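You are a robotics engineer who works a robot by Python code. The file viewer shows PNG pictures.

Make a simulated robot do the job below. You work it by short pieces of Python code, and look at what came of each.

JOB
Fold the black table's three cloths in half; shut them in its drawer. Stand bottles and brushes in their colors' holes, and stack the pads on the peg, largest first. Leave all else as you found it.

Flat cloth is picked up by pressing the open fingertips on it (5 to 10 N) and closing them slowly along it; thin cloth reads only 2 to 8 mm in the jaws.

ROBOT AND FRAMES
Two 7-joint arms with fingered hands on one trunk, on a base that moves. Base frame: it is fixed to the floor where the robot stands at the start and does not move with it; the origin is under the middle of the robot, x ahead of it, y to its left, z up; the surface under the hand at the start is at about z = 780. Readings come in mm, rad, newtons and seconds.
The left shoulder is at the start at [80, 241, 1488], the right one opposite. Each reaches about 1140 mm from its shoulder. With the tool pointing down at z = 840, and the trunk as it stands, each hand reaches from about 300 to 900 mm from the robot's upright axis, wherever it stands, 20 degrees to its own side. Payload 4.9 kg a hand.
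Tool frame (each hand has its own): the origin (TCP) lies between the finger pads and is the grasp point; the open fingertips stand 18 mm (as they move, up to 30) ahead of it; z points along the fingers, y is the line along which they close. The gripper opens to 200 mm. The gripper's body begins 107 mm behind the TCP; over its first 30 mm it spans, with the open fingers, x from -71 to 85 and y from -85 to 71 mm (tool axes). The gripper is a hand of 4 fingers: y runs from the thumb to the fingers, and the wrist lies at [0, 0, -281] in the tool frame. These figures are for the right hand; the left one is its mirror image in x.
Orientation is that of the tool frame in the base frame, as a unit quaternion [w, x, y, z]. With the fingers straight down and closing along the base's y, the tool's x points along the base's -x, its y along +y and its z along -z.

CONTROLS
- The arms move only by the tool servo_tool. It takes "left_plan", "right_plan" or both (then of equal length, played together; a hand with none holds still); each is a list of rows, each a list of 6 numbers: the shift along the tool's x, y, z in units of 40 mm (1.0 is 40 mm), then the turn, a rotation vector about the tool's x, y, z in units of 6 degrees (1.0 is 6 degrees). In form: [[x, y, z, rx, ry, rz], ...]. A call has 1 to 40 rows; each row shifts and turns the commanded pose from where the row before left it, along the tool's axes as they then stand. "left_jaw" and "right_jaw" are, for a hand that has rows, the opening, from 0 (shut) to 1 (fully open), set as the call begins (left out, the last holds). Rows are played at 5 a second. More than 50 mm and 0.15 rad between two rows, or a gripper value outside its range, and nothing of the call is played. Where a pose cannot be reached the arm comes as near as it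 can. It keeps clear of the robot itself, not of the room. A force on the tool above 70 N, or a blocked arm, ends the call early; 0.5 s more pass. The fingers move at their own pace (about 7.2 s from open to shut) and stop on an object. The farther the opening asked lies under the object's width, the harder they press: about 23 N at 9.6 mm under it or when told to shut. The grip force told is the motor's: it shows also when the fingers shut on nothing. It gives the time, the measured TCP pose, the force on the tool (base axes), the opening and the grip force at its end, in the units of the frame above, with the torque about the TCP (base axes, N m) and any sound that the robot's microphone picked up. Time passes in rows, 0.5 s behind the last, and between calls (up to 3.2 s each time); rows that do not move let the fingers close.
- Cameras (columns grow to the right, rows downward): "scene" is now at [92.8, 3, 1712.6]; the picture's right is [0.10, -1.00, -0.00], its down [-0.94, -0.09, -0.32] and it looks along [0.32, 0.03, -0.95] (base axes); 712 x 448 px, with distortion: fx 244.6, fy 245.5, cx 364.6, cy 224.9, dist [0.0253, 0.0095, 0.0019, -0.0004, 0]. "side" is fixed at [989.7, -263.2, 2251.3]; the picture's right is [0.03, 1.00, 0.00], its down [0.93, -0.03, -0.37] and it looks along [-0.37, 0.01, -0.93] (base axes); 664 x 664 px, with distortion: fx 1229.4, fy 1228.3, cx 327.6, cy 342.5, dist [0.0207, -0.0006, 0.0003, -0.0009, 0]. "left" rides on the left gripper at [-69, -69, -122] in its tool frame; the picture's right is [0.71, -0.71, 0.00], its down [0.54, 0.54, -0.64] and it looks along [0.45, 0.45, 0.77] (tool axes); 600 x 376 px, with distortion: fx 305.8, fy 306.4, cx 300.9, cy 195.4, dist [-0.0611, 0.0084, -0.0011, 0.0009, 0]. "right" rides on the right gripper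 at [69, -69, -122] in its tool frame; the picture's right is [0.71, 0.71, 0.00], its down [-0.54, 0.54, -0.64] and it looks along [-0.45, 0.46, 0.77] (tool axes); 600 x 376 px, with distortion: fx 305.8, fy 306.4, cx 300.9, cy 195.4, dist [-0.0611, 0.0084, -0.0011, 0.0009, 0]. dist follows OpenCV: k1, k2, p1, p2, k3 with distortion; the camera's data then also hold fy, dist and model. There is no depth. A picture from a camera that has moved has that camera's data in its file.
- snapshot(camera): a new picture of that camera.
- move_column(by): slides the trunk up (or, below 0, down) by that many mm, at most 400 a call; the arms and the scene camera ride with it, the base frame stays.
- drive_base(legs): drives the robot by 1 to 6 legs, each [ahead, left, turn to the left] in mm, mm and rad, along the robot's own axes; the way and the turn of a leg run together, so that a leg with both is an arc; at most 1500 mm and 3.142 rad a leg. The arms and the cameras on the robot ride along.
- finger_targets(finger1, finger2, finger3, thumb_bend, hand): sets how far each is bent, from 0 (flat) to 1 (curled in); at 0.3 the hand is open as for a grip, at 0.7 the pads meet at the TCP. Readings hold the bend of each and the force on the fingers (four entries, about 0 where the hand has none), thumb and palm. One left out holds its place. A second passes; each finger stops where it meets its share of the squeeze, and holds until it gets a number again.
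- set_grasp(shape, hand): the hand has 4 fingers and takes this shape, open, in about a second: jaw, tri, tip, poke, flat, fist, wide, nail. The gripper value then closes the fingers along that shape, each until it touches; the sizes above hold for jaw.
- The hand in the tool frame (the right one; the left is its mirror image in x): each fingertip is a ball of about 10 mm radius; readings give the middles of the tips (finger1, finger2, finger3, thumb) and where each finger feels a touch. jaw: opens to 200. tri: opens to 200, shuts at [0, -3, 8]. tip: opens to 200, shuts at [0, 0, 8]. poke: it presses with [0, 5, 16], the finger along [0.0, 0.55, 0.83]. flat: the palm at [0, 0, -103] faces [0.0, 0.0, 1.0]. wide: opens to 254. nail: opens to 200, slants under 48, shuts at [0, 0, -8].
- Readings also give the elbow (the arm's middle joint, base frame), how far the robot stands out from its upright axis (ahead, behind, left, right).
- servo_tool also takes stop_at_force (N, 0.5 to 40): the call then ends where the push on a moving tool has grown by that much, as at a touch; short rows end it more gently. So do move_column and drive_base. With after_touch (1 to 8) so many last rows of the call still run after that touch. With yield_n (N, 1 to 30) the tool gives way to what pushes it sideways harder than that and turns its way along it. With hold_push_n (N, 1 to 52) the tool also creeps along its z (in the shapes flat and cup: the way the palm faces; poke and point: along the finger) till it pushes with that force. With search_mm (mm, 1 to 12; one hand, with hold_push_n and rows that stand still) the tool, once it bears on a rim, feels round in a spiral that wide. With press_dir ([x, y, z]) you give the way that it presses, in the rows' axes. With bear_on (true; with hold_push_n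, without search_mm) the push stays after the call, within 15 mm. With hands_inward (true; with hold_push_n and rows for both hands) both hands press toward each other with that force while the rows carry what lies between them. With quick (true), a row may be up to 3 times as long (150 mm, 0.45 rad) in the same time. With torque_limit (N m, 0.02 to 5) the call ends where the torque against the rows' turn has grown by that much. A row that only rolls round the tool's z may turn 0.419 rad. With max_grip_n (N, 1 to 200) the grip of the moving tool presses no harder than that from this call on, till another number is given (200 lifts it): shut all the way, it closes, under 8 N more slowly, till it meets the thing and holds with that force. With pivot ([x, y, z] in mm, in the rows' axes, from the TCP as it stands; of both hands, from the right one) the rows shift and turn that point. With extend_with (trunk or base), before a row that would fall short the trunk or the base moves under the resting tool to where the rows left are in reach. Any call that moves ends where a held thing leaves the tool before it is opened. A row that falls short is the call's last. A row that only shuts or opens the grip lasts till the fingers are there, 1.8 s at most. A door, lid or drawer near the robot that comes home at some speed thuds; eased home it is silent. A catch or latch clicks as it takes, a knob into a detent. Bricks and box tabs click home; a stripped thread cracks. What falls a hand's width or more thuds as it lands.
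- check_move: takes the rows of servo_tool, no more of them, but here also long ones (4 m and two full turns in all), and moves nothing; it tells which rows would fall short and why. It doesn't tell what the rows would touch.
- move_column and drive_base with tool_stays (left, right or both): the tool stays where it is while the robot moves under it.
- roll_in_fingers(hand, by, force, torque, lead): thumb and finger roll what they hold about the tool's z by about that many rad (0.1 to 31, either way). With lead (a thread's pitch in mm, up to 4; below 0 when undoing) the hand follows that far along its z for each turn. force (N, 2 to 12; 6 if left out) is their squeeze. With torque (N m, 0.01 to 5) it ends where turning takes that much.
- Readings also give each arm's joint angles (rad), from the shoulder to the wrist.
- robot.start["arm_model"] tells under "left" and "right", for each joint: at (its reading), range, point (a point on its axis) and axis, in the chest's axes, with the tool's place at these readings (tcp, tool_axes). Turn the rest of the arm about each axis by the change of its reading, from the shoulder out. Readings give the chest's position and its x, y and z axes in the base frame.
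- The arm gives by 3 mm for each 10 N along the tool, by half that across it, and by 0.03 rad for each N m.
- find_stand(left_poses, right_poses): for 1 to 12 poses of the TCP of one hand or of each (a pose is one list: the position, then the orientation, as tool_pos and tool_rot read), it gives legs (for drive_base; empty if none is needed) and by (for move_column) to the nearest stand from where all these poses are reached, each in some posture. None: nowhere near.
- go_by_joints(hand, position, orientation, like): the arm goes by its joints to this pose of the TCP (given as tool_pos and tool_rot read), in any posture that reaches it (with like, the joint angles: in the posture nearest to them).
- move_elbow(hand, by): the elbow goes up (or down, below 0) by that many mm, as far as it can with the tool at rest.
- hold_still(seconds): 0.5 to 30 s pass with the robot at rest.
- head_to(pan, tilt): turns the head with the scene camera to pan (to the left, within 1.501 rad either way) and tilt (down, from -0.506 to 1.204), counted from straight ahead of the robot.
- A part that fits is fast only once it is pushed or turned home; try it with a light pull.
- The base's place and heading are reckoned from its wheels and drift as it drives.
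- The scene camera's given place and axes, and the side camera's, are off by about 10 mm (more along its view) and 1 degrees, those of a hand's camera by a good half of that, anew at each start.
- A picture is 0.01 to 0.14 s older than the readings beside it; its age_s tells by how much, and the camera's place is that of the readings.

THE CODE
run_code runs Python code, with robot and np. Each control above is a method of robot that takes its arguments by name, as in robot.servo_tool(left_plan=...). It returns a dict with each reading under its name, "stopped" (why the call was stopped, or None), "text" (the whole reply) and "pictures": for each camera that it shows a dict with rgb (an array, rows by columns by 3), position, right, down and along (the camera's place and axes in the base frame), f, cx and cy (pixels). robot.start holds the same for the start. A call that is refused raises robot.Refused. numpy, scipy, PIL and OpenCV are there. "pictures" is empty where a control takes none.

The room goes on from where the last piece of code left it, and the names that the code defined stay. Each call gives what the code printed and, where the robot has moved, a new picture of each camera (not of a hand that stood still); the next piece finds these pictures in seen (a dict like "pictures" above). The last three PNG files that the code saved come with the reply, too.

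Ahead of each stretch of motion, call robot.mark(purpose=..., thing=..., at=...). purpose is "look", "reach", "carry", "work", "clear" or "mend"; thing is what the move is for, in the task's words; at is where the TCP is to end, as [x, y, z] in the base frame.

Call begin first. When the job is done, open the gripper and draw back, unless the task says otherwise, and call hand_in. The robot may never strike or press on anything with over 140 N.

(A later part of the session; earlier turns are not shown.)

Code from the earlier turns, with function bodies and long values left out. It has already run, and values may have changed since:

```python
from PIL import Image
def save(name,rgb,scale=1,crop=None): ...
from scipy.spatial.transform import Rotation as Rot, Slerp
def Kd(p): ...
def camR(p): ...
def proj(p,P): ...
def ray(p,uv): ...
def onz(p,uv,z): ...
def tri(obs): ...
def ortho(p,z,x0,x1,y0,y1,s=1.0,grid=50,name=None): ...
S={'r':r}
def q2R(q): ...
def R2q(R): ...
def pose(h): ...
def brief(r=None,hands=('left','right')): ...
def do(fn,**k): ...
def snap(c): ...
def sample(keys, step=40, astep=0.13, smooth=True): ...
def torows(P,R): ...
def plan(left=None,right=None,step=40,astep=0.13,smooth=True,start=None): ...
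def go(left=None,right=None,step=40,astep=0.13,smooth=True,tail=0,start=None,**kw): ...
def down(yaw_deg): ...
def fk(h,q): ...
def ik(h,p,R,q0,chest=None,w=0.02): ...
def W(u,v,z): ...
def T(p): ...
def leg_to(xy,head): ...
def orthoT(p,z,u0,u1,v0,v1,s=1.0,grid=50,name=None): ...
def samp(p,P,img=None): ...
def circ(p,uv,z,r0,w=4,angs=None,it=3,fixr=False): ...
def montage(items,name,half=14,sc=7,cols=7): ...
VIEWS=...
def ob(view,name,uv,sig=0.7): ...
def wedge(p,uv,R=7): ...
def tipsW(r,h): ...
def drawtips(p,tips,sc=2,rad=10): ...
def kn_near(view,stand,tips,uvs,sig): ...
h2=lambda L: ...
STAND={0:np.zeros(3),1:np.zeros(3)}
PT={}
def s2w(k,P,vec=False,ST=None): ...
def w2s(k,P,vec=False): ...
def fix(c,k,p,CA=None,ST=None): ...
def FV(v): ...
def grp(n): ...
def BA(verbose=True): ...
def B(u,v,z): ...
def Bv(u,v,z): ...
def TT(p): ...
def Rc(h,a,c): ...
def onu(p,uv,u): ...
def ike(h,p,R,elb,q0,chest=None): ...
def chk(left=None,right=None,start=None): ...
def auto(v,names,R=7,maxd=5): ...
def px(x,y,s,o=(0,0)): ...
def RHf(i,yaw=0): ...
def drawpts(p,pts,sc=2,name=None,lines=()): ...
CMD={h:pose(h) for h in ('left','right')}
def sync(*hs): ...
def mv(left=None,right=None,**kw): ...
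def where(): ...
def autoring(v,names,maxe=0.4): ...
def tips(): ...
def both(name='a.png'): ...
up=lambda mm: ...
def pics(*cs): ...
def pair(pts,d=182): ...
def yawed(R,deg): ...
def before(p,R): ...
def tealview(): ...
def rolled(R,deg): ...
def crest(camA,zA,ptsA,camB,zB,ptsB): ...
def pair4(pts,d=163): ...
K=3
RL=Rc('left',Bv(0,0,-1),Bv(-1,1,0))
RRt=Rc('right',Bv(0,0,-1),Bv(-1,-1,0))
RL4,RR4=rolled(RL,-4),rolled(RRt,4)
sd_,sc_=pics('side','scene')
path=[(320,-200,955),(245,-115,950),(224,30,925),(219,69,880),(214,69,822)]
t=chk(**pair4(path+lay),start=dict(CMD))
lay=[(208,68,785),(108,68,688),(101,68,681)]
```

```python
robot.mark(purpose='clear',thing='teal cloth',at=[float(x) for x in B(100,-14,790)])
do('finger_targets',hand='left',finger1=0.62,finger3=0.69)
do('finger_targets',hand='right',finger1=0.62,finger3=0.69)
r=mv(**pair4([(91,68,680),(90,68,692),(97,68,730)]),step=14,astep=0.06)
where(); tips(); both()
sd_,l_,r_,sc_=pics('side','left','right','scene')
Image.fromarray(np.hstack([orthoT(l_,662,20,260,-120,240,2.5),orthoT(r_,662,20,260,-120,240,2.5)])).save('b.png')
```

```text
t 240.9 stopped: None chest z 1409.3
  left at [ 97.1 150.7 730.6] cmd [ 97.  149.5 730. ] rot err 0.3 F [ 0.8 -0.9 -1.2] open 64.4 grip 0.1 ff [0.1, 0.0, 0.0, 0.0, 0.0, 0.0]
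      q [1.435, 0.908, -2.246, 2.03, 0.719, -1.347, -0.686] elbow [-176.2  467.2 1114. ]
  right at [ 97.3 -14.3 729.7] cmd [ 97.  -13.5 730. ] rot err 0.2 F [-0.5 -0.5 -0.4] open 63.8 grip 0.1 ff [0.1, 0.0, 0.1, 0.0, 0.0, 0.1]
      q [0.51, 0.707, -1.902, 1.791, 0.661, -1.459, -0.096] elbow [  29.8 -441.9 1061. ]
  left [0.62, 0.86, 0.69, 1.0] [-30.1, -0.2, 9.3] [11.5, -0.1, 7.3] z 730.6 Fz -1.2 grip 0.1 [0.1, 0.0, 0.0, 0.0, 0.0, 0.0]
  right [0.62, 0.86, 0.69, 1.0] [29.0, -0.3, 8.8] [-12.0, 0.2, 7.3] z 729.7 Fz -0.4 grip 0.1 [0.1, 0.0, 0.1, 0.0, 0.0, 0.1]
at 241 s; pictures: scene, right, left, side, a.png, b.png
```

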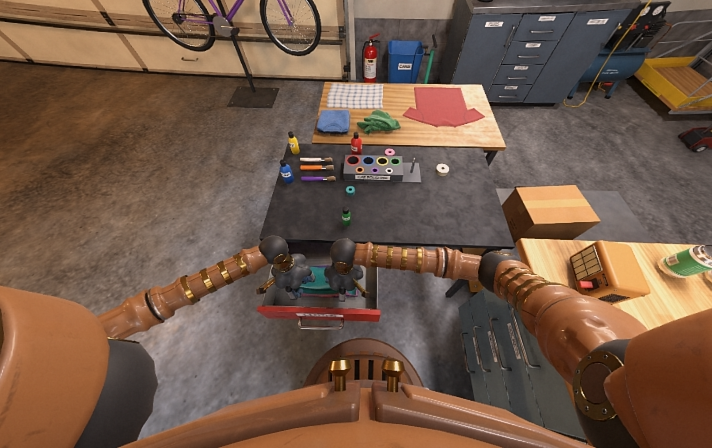

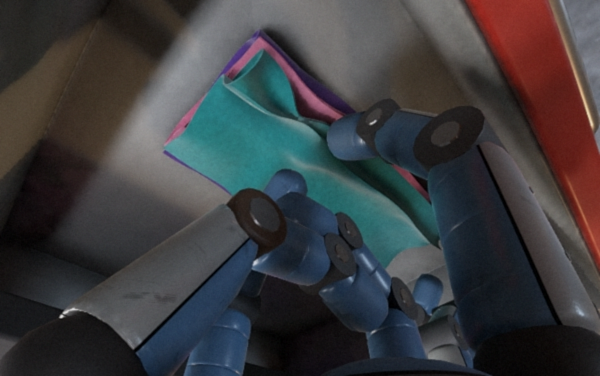

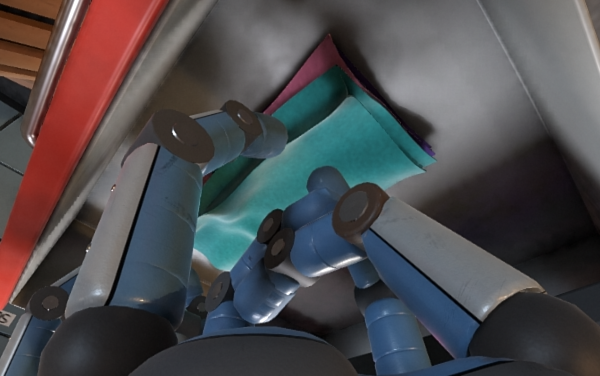

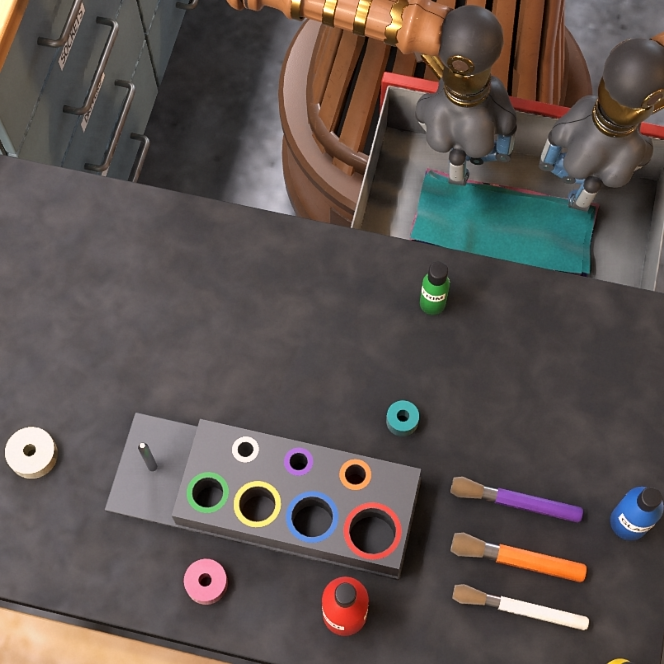

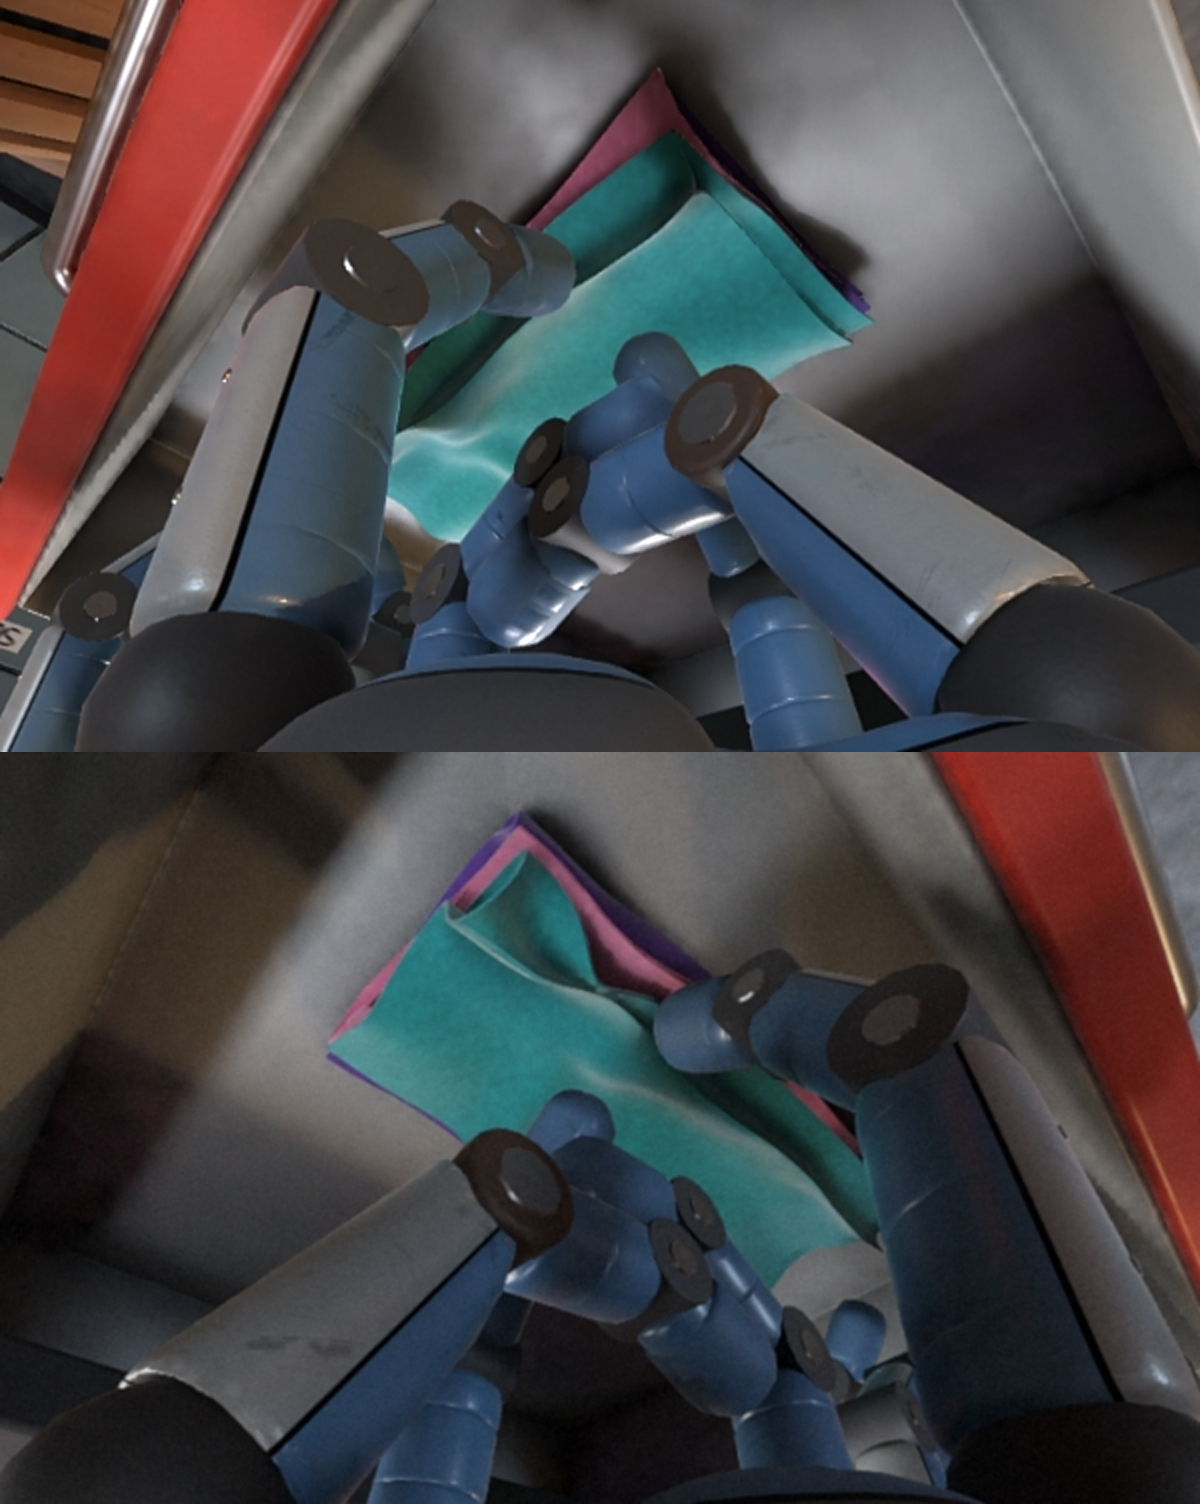

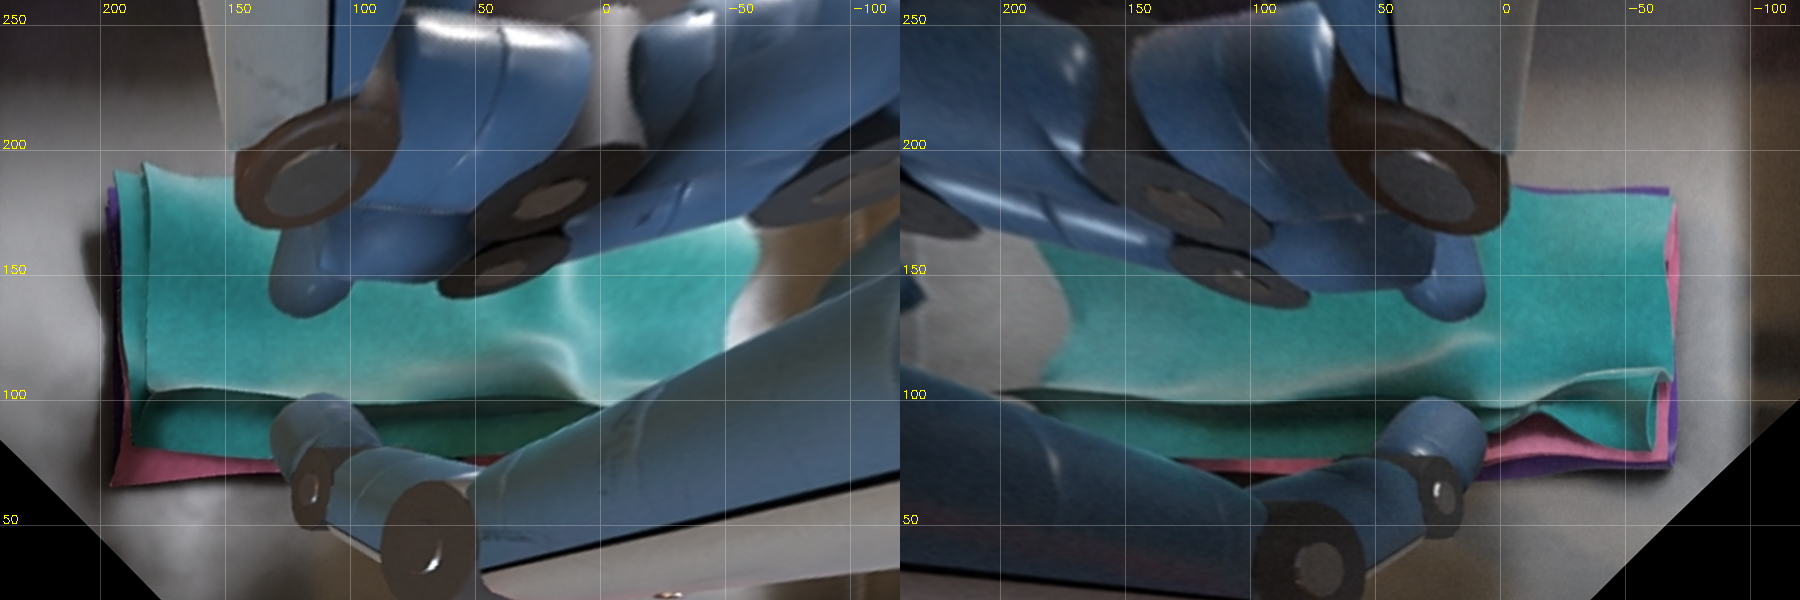

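```python
Image.fromarray(np.vstack([orthoT(sd_,662,40,230,-100,220,4),orthoT(sc_,662,40,230,-100,220,4)])).save('b.png')
save('a.png',l_['rgb'],6,(280,20,460,200))
save('c.png',r_['rgb'],6,(150,15,350,190))
```

```text
at 241 s; pictures: b.png, a.png, c.png
```

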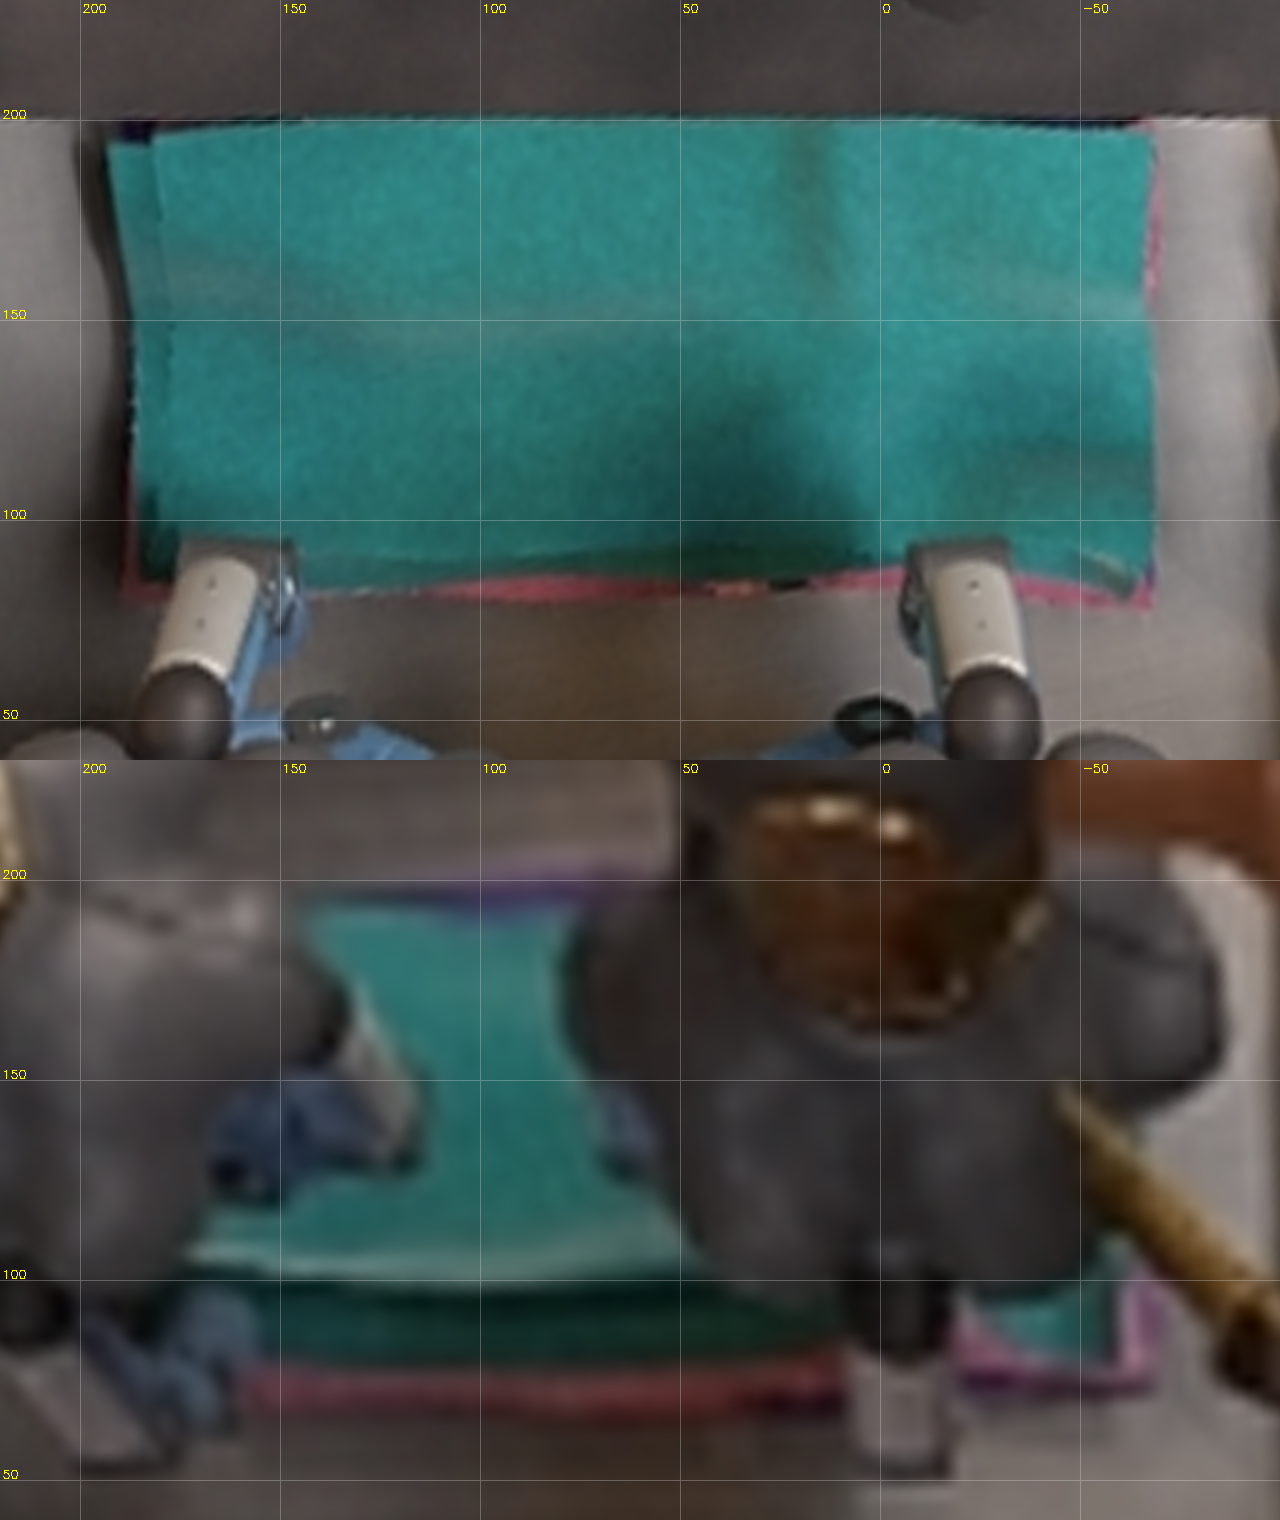

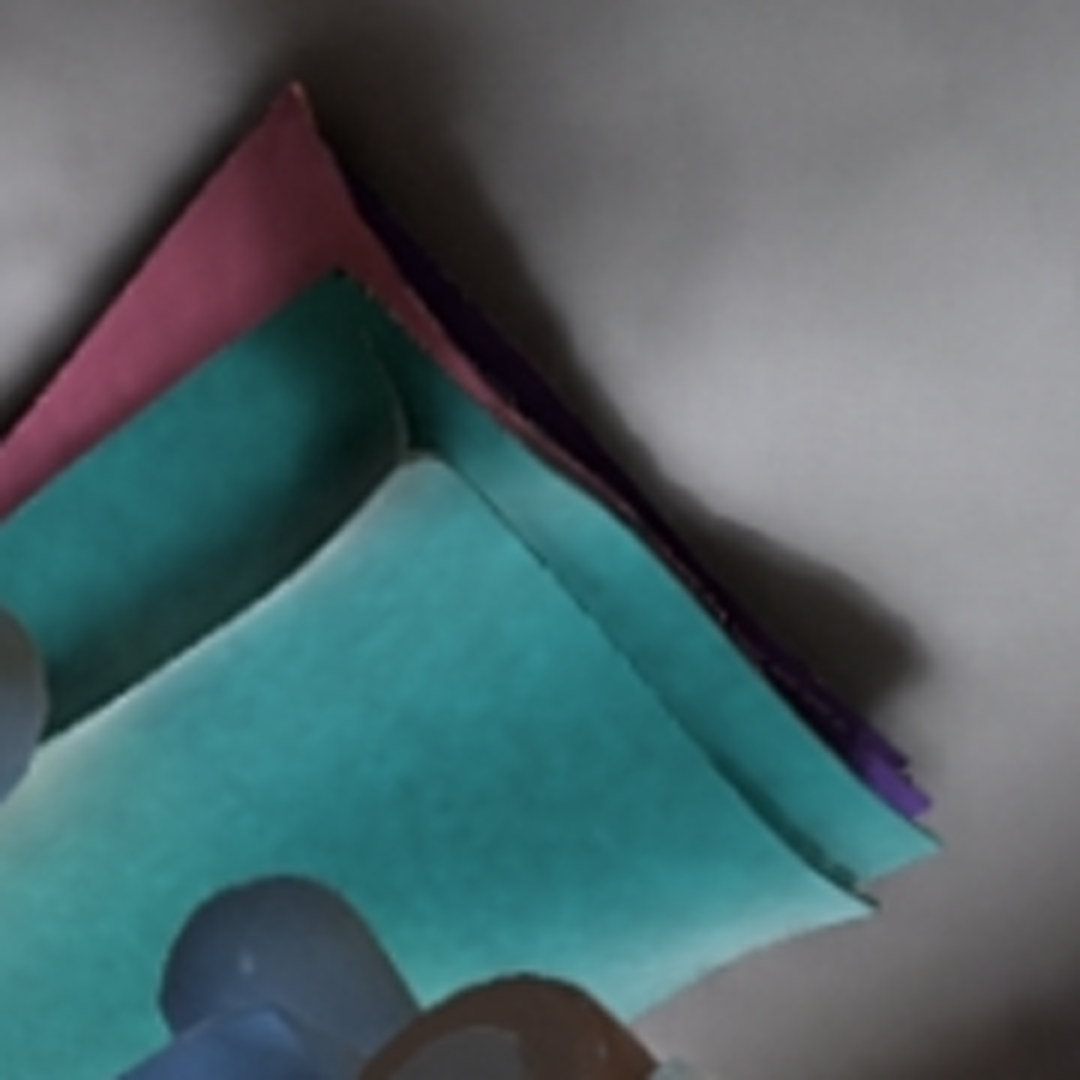

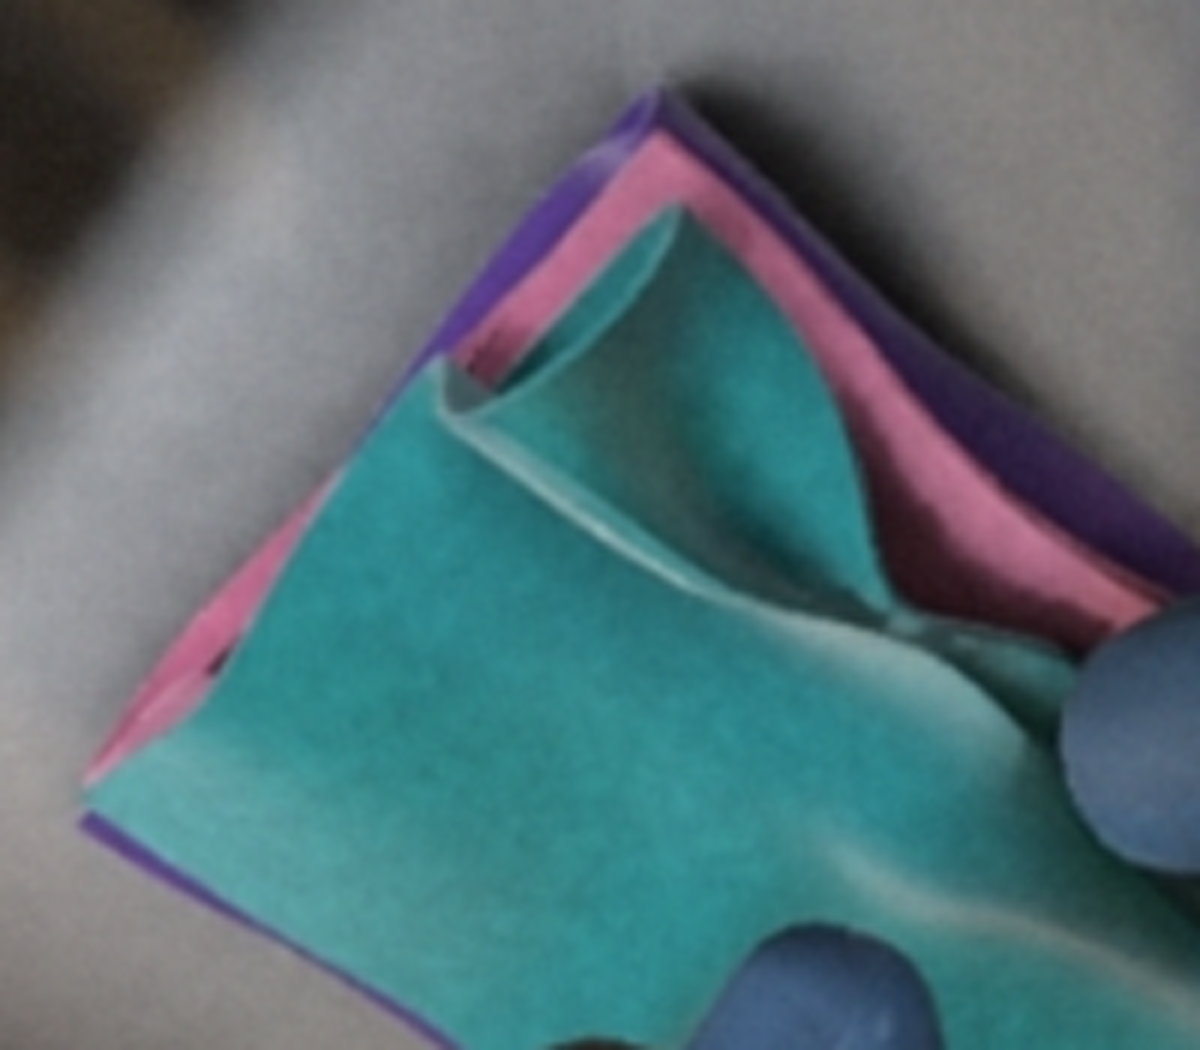

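```python
def Ra(h,az,inc,roll):
    # approach: azimuth az (deg, from +u toward +v), inc from straight down; roll 0 = camera on the upper/leading side, 180 = under/behind
    az,inc=np.radians([az,inc]); a=np.array([np.cos(az)*np.sin(inc),np.sin(az)*np.sin(inc),-np.cos(inc)])
    upv=np.array([np.cos(az)*np.cos(inc),np.sin(az)*np.cos(inc),np.sin(inc)])
    c=Rot.from_rotvec(a*np.radians(roll)).apply(upv)
    return Rc(h,Bv(*a),Bv(*c))
def short(t): return t.split('\n')[0][:260]
print(T(S['r']['chest position']),TT(S['r']['chest position']))
# present camera direction is (-1,1,0): roll of that for az 0
for roll in (-90,-135,180):
    print(roll,T(Ra('left',0,0.01,roll).apply([-1,-1,0])))
for az,inc,roll in [(0,45,-90),(-20,45,-90),(-35,50,-90),(-35,50,-135),(-20,45,-135),(-45,55,-135),(-45,55,-90),(-20,45,180)]:
    R1=Ra('left',az,inc,roll); R2=Ra('left',az,inc+8,roll)
    L=[(B(95,165,810),RL4),(B(-10,225,815),Ra('left',az,inc*0.6,roll)),(B(-55,235,770),R1),(B(-50,235,725),R1),(B(100,235,720),R1),(B(255,235,712),R2)]
    print(az,inc,roll,short(chk(left=L,start=dict(CMD))))
```

```text
[-318.  -106.3 1409.3] [-317.1 -104.4 1409.3]
-90 [-0.   1.4  0. ]
-135 [-1.  1. -0.]
180 [-1.4 -0.  -0. ]
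0 45 -90 left hand would fall short: row 2, 3 (row 2: joint 1, 3 at its end (1 is at the shoulder); short by 112.0 mm and 0.541 rad; another posture of the arm reaches the last pose; with extend_with the robot looks for a place from which the rows are in reach)
-20 45 -90 left hand would fall short: row 2, 3 (row 2: joint 1, 3 at its end (1 is at the shoulder); short by 91.0 mm and 0.593 rad; another posture of the arm reaches the last pose; with extend_with the robot looks for a place from which the rows are in reach)
-35 50 -90 left hand would fall short: row 2, 3 (row 2: joint 1, 3 at its end (1 is at the shoulder); short by 76.0 mm and 0.663 rad; another posture of the arm reaches the last pose; with extend_with the robot looks for a place from which the rows are in reach)
-35 50 -135 left hand would fall short: row 2, 3 (row 2: joint 1, 3 at its end (1 is at the shoulder); short by 101.0 mm and 0.471 rad; another posture of the arm reaches the last pose; with extend_with the robot looks for a place from which the rows are in reach)
-20 45 -135 left hand would fall short: row 1, 2 (row 1: joint 1, 3 at its end (1 is at the shoulder); short by 89.0 mm and 0.401 rad; another posture of the arm reaches the last pose; with extend_with the robot looks for a place from which the rows are in reach)
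-45 55 -135 left hand would fall short: row 2, 3 (row 2: joint 1, 3 at its end (1 is at the shoulder); short by 95.0 mm and 0.559 rad; another posture of the arm reaches the last pose; with extend_with the robot looks for a place from which the rows are in reach)
-45 55 -90 left hand would fall short: row 2, 3, 4 (row 2: joint 1, 3 at its end (1 is at the shoulder); short by 6.0 mm and 0.07 rad; another posture of the arm reaches the last pose; with extend_with the robot looks for a place from which the rows are in reach)
-20 45 180 left hand would fall short: row 2, 3 (row 2: joint 1, 3 at its end (1 is at the shoulder); short by 94.0 mm and 0.401 rad; another posture of the arm reaches the last pose; with extend_with the robot looks for a place from which the rows are in reach)
at 241 s; pictures: scene, side
```

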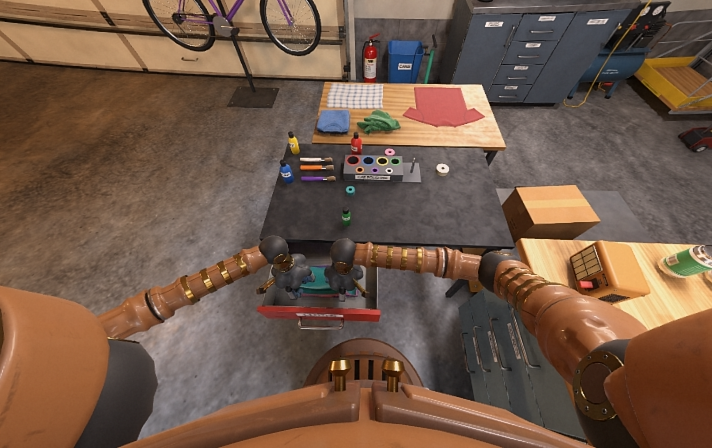

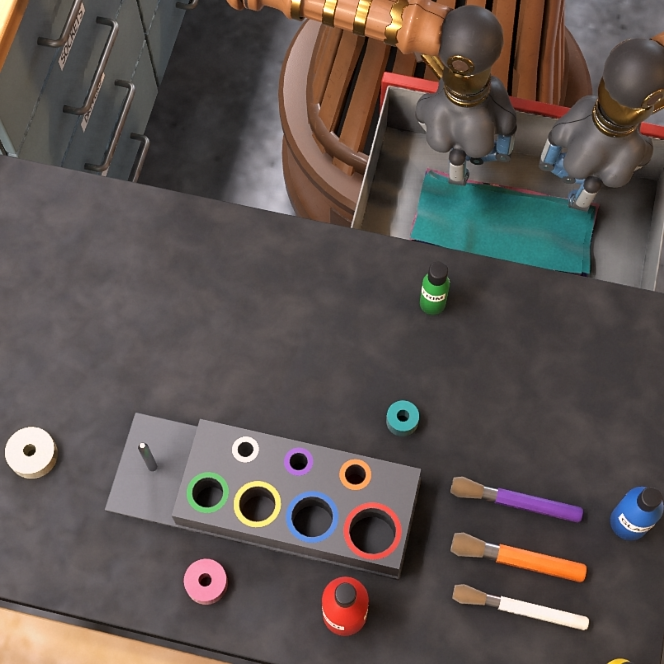

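```python
print(T(Ra('right',0,0.01,90).apply([1,-1,0])))
for v_,az in [(25,0),(60,15),(100,20),(60,30)]:
    Rr=lambda i,az=az: Ra('right',az,i,90)
    L=[(B(90,-10,800),RR4),(B(-45,v_,795),Rr(5)),(B(-48,v_,748),Rr(10)),(B(40,v_,745),Rr(22)),(B(130,v_,732),Rr(42)),(B(225,v_,716),Rr(55)),(B(255,v_,715),Rr(55))]
    print(v_,az,short(chk(right=L,start=dict(CMD))))
Image.fromarray(np.hstack([orthoT(sd_,752,-80,60,-180,310,2),orthoT(sc_,752,-80,60,-180,310,2)])).save('b.png')
```

```text
[ 0.  -1.4  0. ]
25 0 every row is in reach
60 15 every row is in reach
100 20 every row is in reach
60 30 every row is in reach
at 241 s; pictures: scene, side, b.png
```

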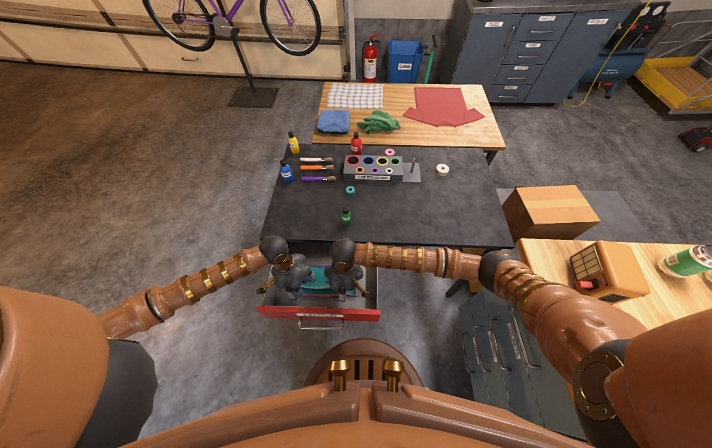

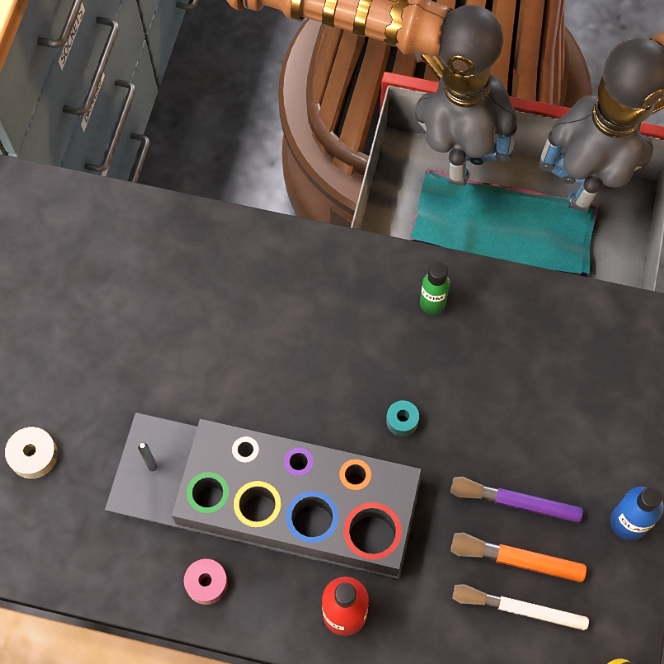

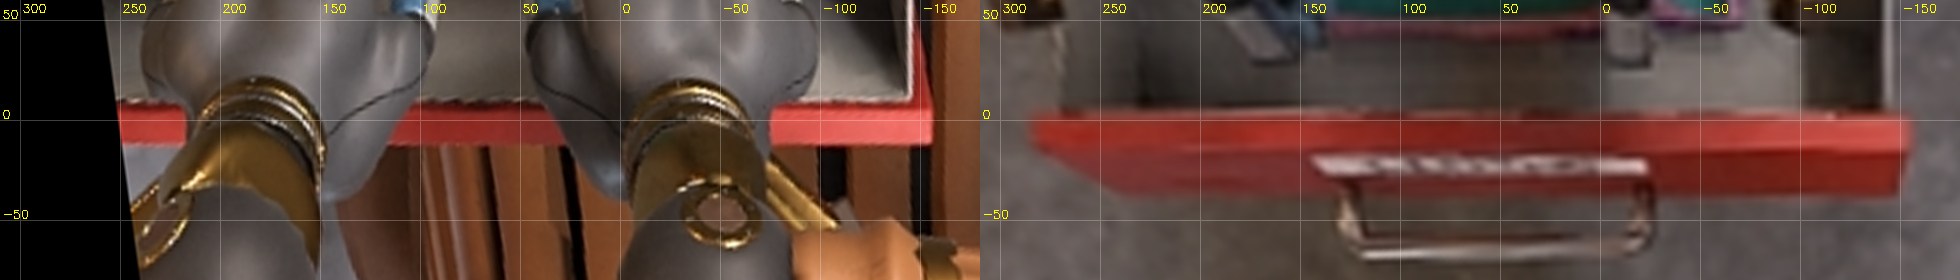

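```python
Rp=lambda i: Ra('right',0,i,90)
RLb=Rc('left',Bv(0,0,-1),Bv(-1,0,0))
for i0 in (30,24,18,12):
    Rw=[(B(92,-14,800),RR4),(B(20,20,815),Rp(i0*0.5)),(B(-50,55,790),Rp(i0)),(B(-52,60,742),Rp(i0))]
    push=[(B(40,60,738),Rp(i0+12)),(B(130,60,726),Rp(50)),(B(225,60,715),Rp(55))]
    t=chk(right=Rw+push,start=dict(CMD)); print(i0,short(t))
    if 'every row' in t: break
Lw=[(B(105,160,805),RL4),(B(210,205,900),RL),(B(370,222,985),yawed(RL,25)),(B(483,225,1000),RLb)]
t2=chk(left=Lw,right=Rw,start=dict(CMD)); print(short(t2))
if 'every row' in t and 'every row' in t2:
    robot.mark(purpose='reach',thing='drawer',at=[float(x) for x in B(-52,60,742)])
    r=mv(left=Lw,right=Rw,step=[30,40,40,35],astep=0.12,left_jaw=0.3,right_jaw=0.0)
    where(); print(r['right_fingertips'],r['left_fingertips'])
    VIEWS['l10']=('left',K,snap('left'))
    sd_,sc_=pics('side','scene')
    save('b.png',orthoT(sd_,660,40,230,-100,220,3))
```

```text
30 every row is in reach
every row is in reach
t 245.4 stopped: None chest z 1409.5
  left at [ 483.   226.4 1001.2] cmd [ 483.  225. 1000.] rot err 0.2 F [0.2 0.6 0.2] open 59.4 grip 0.0 ff [0.0, 0.0, 0.0, 0.0, 0.0, 0.0]
      q [0.7, 1.211, -1.344, 1.274, 1.159, -1.667, -0.291] elbow [  96.7  385.3 1261. ]
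  right at [-52.7  59.6 741.4] cmd [-52.  60. 742.] rot err 0.3 F [-0.3 -2.3  1. ] open 0.0 grip 3.6 ff [0.0, 0.0, 0.0, 0.1, 0.0, 0.1]
      q [-0.134, 0.763, -2.079, 1.84, 0.257, -1.787, -0.089] elbow [  48.9 -264.3 1072. ]
[[14.5, -1.6, 10.7], [0.2, 13.1, 7.9], [-14.1, -6.1, 12.6], [0.5, -2.0, 3.1]] [[-39.8, -0.1, 8.6], [0.4, 39.4, 8.1], [39.4, -0.2, 8.3], [-0.9, -40.4, 8.4]]
at 245 s; pictures: scene, right, left, side, b.png
```

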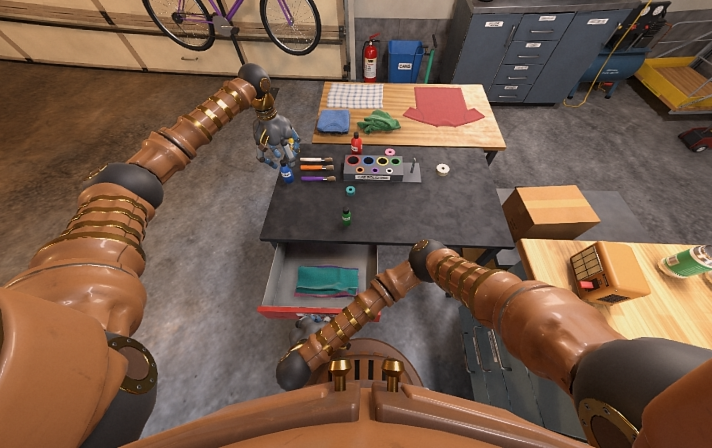

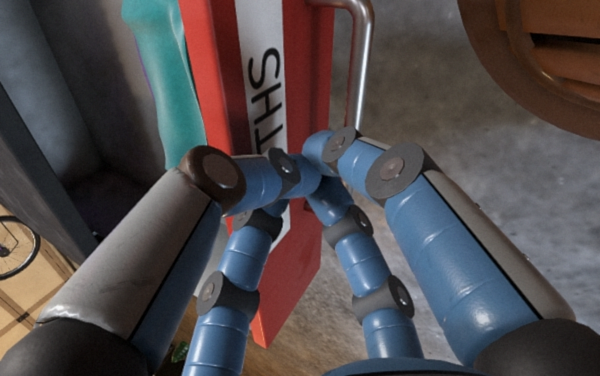

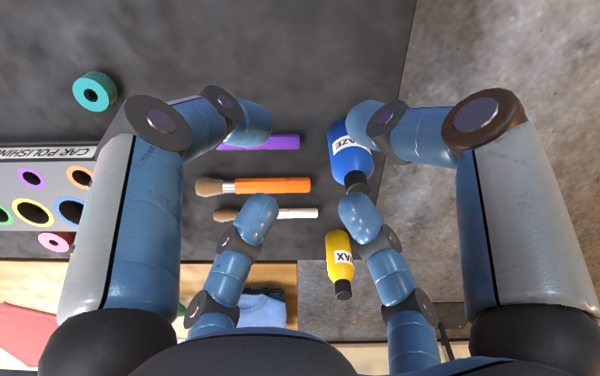

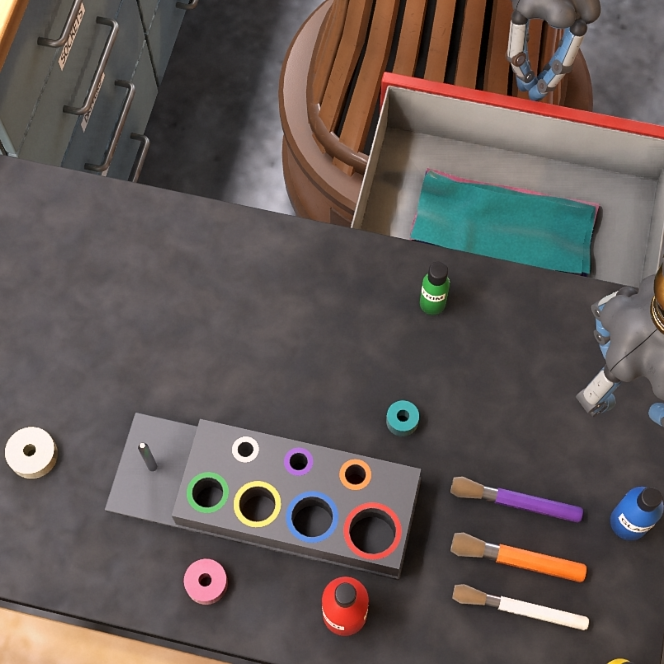

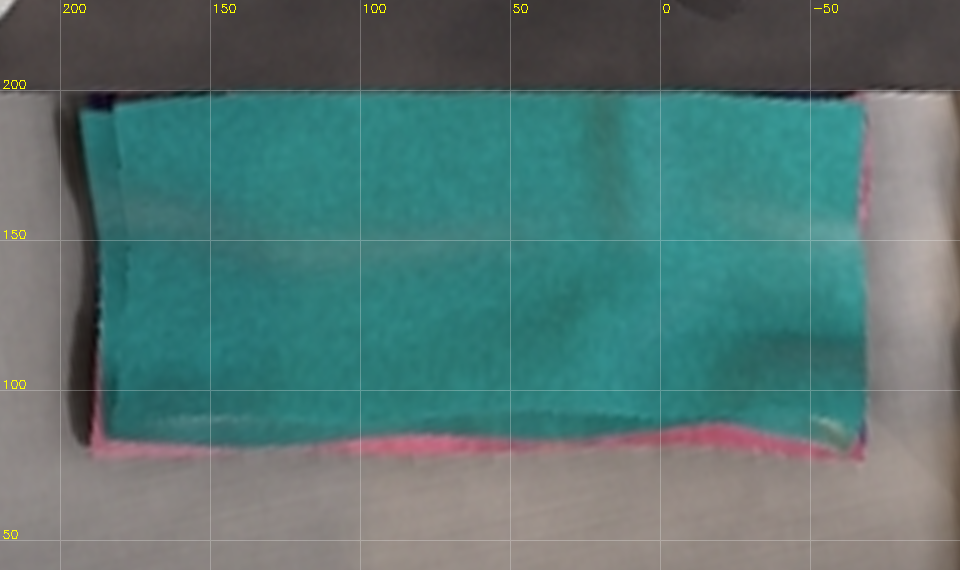

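```python
robot.mark(purpose='work',thing='drawer',at=[float(x) for x in B(248,60,715)])
push=[(B(-30,60,740),Rp(32)),(B(40,60,736),Rp(42)),(B(130,60,726),Rp(50)),(B(200,60,717),Rp(54)),(B(222,60,715),Rp(55))]
r=mv(right=push,step=[8,18,22,20,9],astep=0.08)
where(); print(r['right_fingertips'])
if not r['stopped']:
    r=mv(right=[(B(262,60,715),Rp(55))],step=3,smooth=False,stop_at_force=13)
    where(); print(r['right_fingertips']); print(r['text'][:400])
```

```text
t 249.4 stopped: None chest z 1409.3
  left at [ 482.3  226.  1000.9] cmd [ 483.  225. 1000.] rot err 0.1 F [0.3 1.1 1.1] open 59.4 grip 0.1 ff [0.1, 0.1, 0.0, 0.1, 0.1, 0.0]
      q [0.702, 1.211, -1.344, 1.279, 1.157, -1.667, -0.29] elbow [  95.8  385.  1261. ]
  right at [215.6  60.2 714.7] cmd [222.  60. 715.] rot err 0.5 F [-12.6   1.4   4.1] open 2.0 grip 3.3 ff [0.0, 0.0, 26.9, 0.0, 0.1, 0.0]
      q [-0.136, 0.927, -2.183, 1.438, 0.052, -1.557, -0.086] elbow [  97.  -258.2 1122. ]
  ! right_touch: [-, -, [-9.6, -4.6, 13.5], -]
[[14.0, 0.4, 11.4], [0.2, 13.1, 7.9], [-12.6, -2.8, 11.5], [0.1, -2.1, 0.7]]
t 252.5 stopped: stopped in row 13 (right hand): the force on the tool changed by as much as was asked; the commanded pose now lies on the row's line, as far along as the tool got chest z 1409.9
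  left at [ 483.3  225.9 1000.5] cmd [ 483.  225. 1000.] rot err 0.2 F [0.1 1.  0.6] open 59.4 grip 0.1 ff [0.0, 0.0, 0.1, 0.0, 0.0, 0.0]
      q [0.703, 1.21, -1.346, 1.281, 1.157, -1.667, -0.29] elbow [  95.5  386.  1261. ]
  right at [242.2  60.1 715.1] cmd [242.2  60.1 715.1] rot err 0.0 F [-8.  -0.5 -0.2] open 4.6 grip 3.2 ff [0.1, 0.0, 15.7, 0.0, 0.0, 0.0]
      q [-0.129, 0.942, -2.176, 1.403, 0.061, -1.513, -0.099] elbow [ 102.7 -259.7 1128. ]
  ! right_touch: [-, -, [-9.1, -5.0, 13.9], -]
  ! heard: thud
[[13.9, -0.7, 11.3], [0.3, 12.1, 6.8], [-13.6, -1.3, 10.8], [-0.2, -2.9, -0.2]]
t: 252.5
left_tool_pos: [524.8, 87.9, 1000.5]
left_tool_rot: [0.001, 0.967, 0.255, -0.001]
left_ft_force: [0.4, 0.9, 0.6]
left_ft_torque: [-0.15, 0.02, 0.06]
left_opening: 59.4
left_gripper_force: 0.1
left_shape: jaw
left_bend: [0.58, 0.58, 0.58, 0.58]
left_finger forces: [0.0, 0.0, 0.1, 0.0, 0.0, 0.0]
left_fingertips: [[-39.8, -0.1, 8.6], [0.4, 39.4, 8.1], [39.4, -0.2, 8.3], [-0.9, -40.4, 8.4]]
l
at 253 s; pictures: scene, right, side
```

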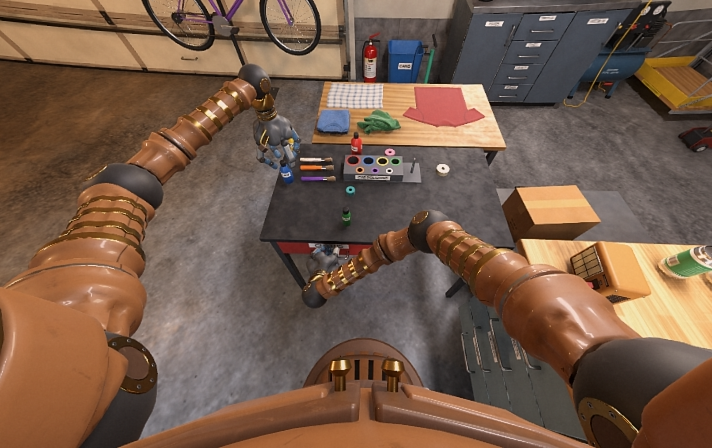

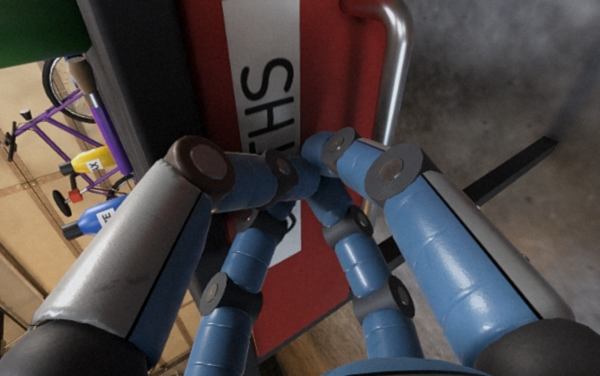

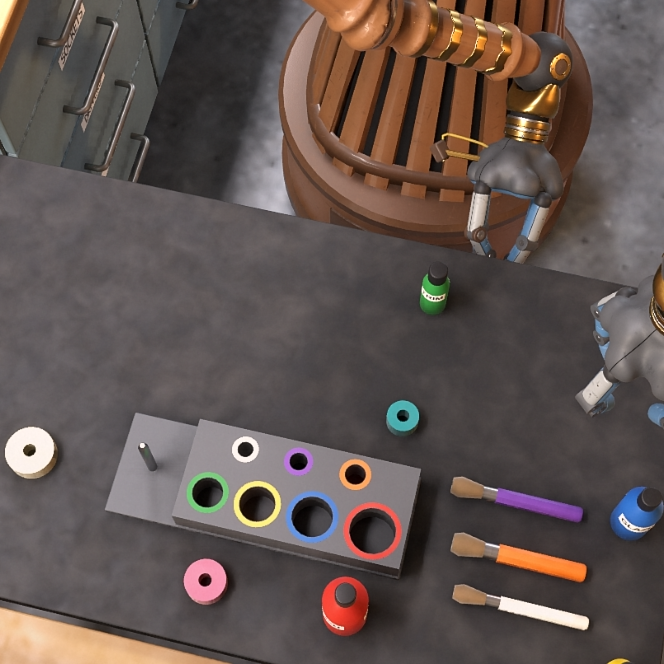

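```python
p,R=pose('right'); r=S['r']
for t in r['right_fingertips']: print(TT(p+R.apply(t)))
sd_,l_,r_,sc_=pics('side','left','right','scene')
VIEWS['side2']=('side',None,snap('side')); VIEWS['sc10']=('scene',K,snap('scene')); VIEWS['l10']=('left',K,snap('left')); VIEWS['r10']=('right',K,snap('right'))
drawpts(r_,[PT['h_r'],PT['p_r']],2,'a.png',lines=[np.array([PT['h_r'],PT['h_l']]),np.array([W(269.3,v,752) for v in np.linspace(-60,280,20)]),np.array([W(269.3,v,633) for v in np.linspace(-60,280,20)])])
save('b.png',l_['rgb'],4,(180,60,420,320))
save('c.png',sd_['rgb'],4,(300,380,664,664))
```

```text
[246.   49.8 701. ]
[242.7  68.5 704. ]
[257.1  68.8 717.4]
[243.3  58.2 717. ]
at 253 s; pictures: a.png, b.png, c.png
```

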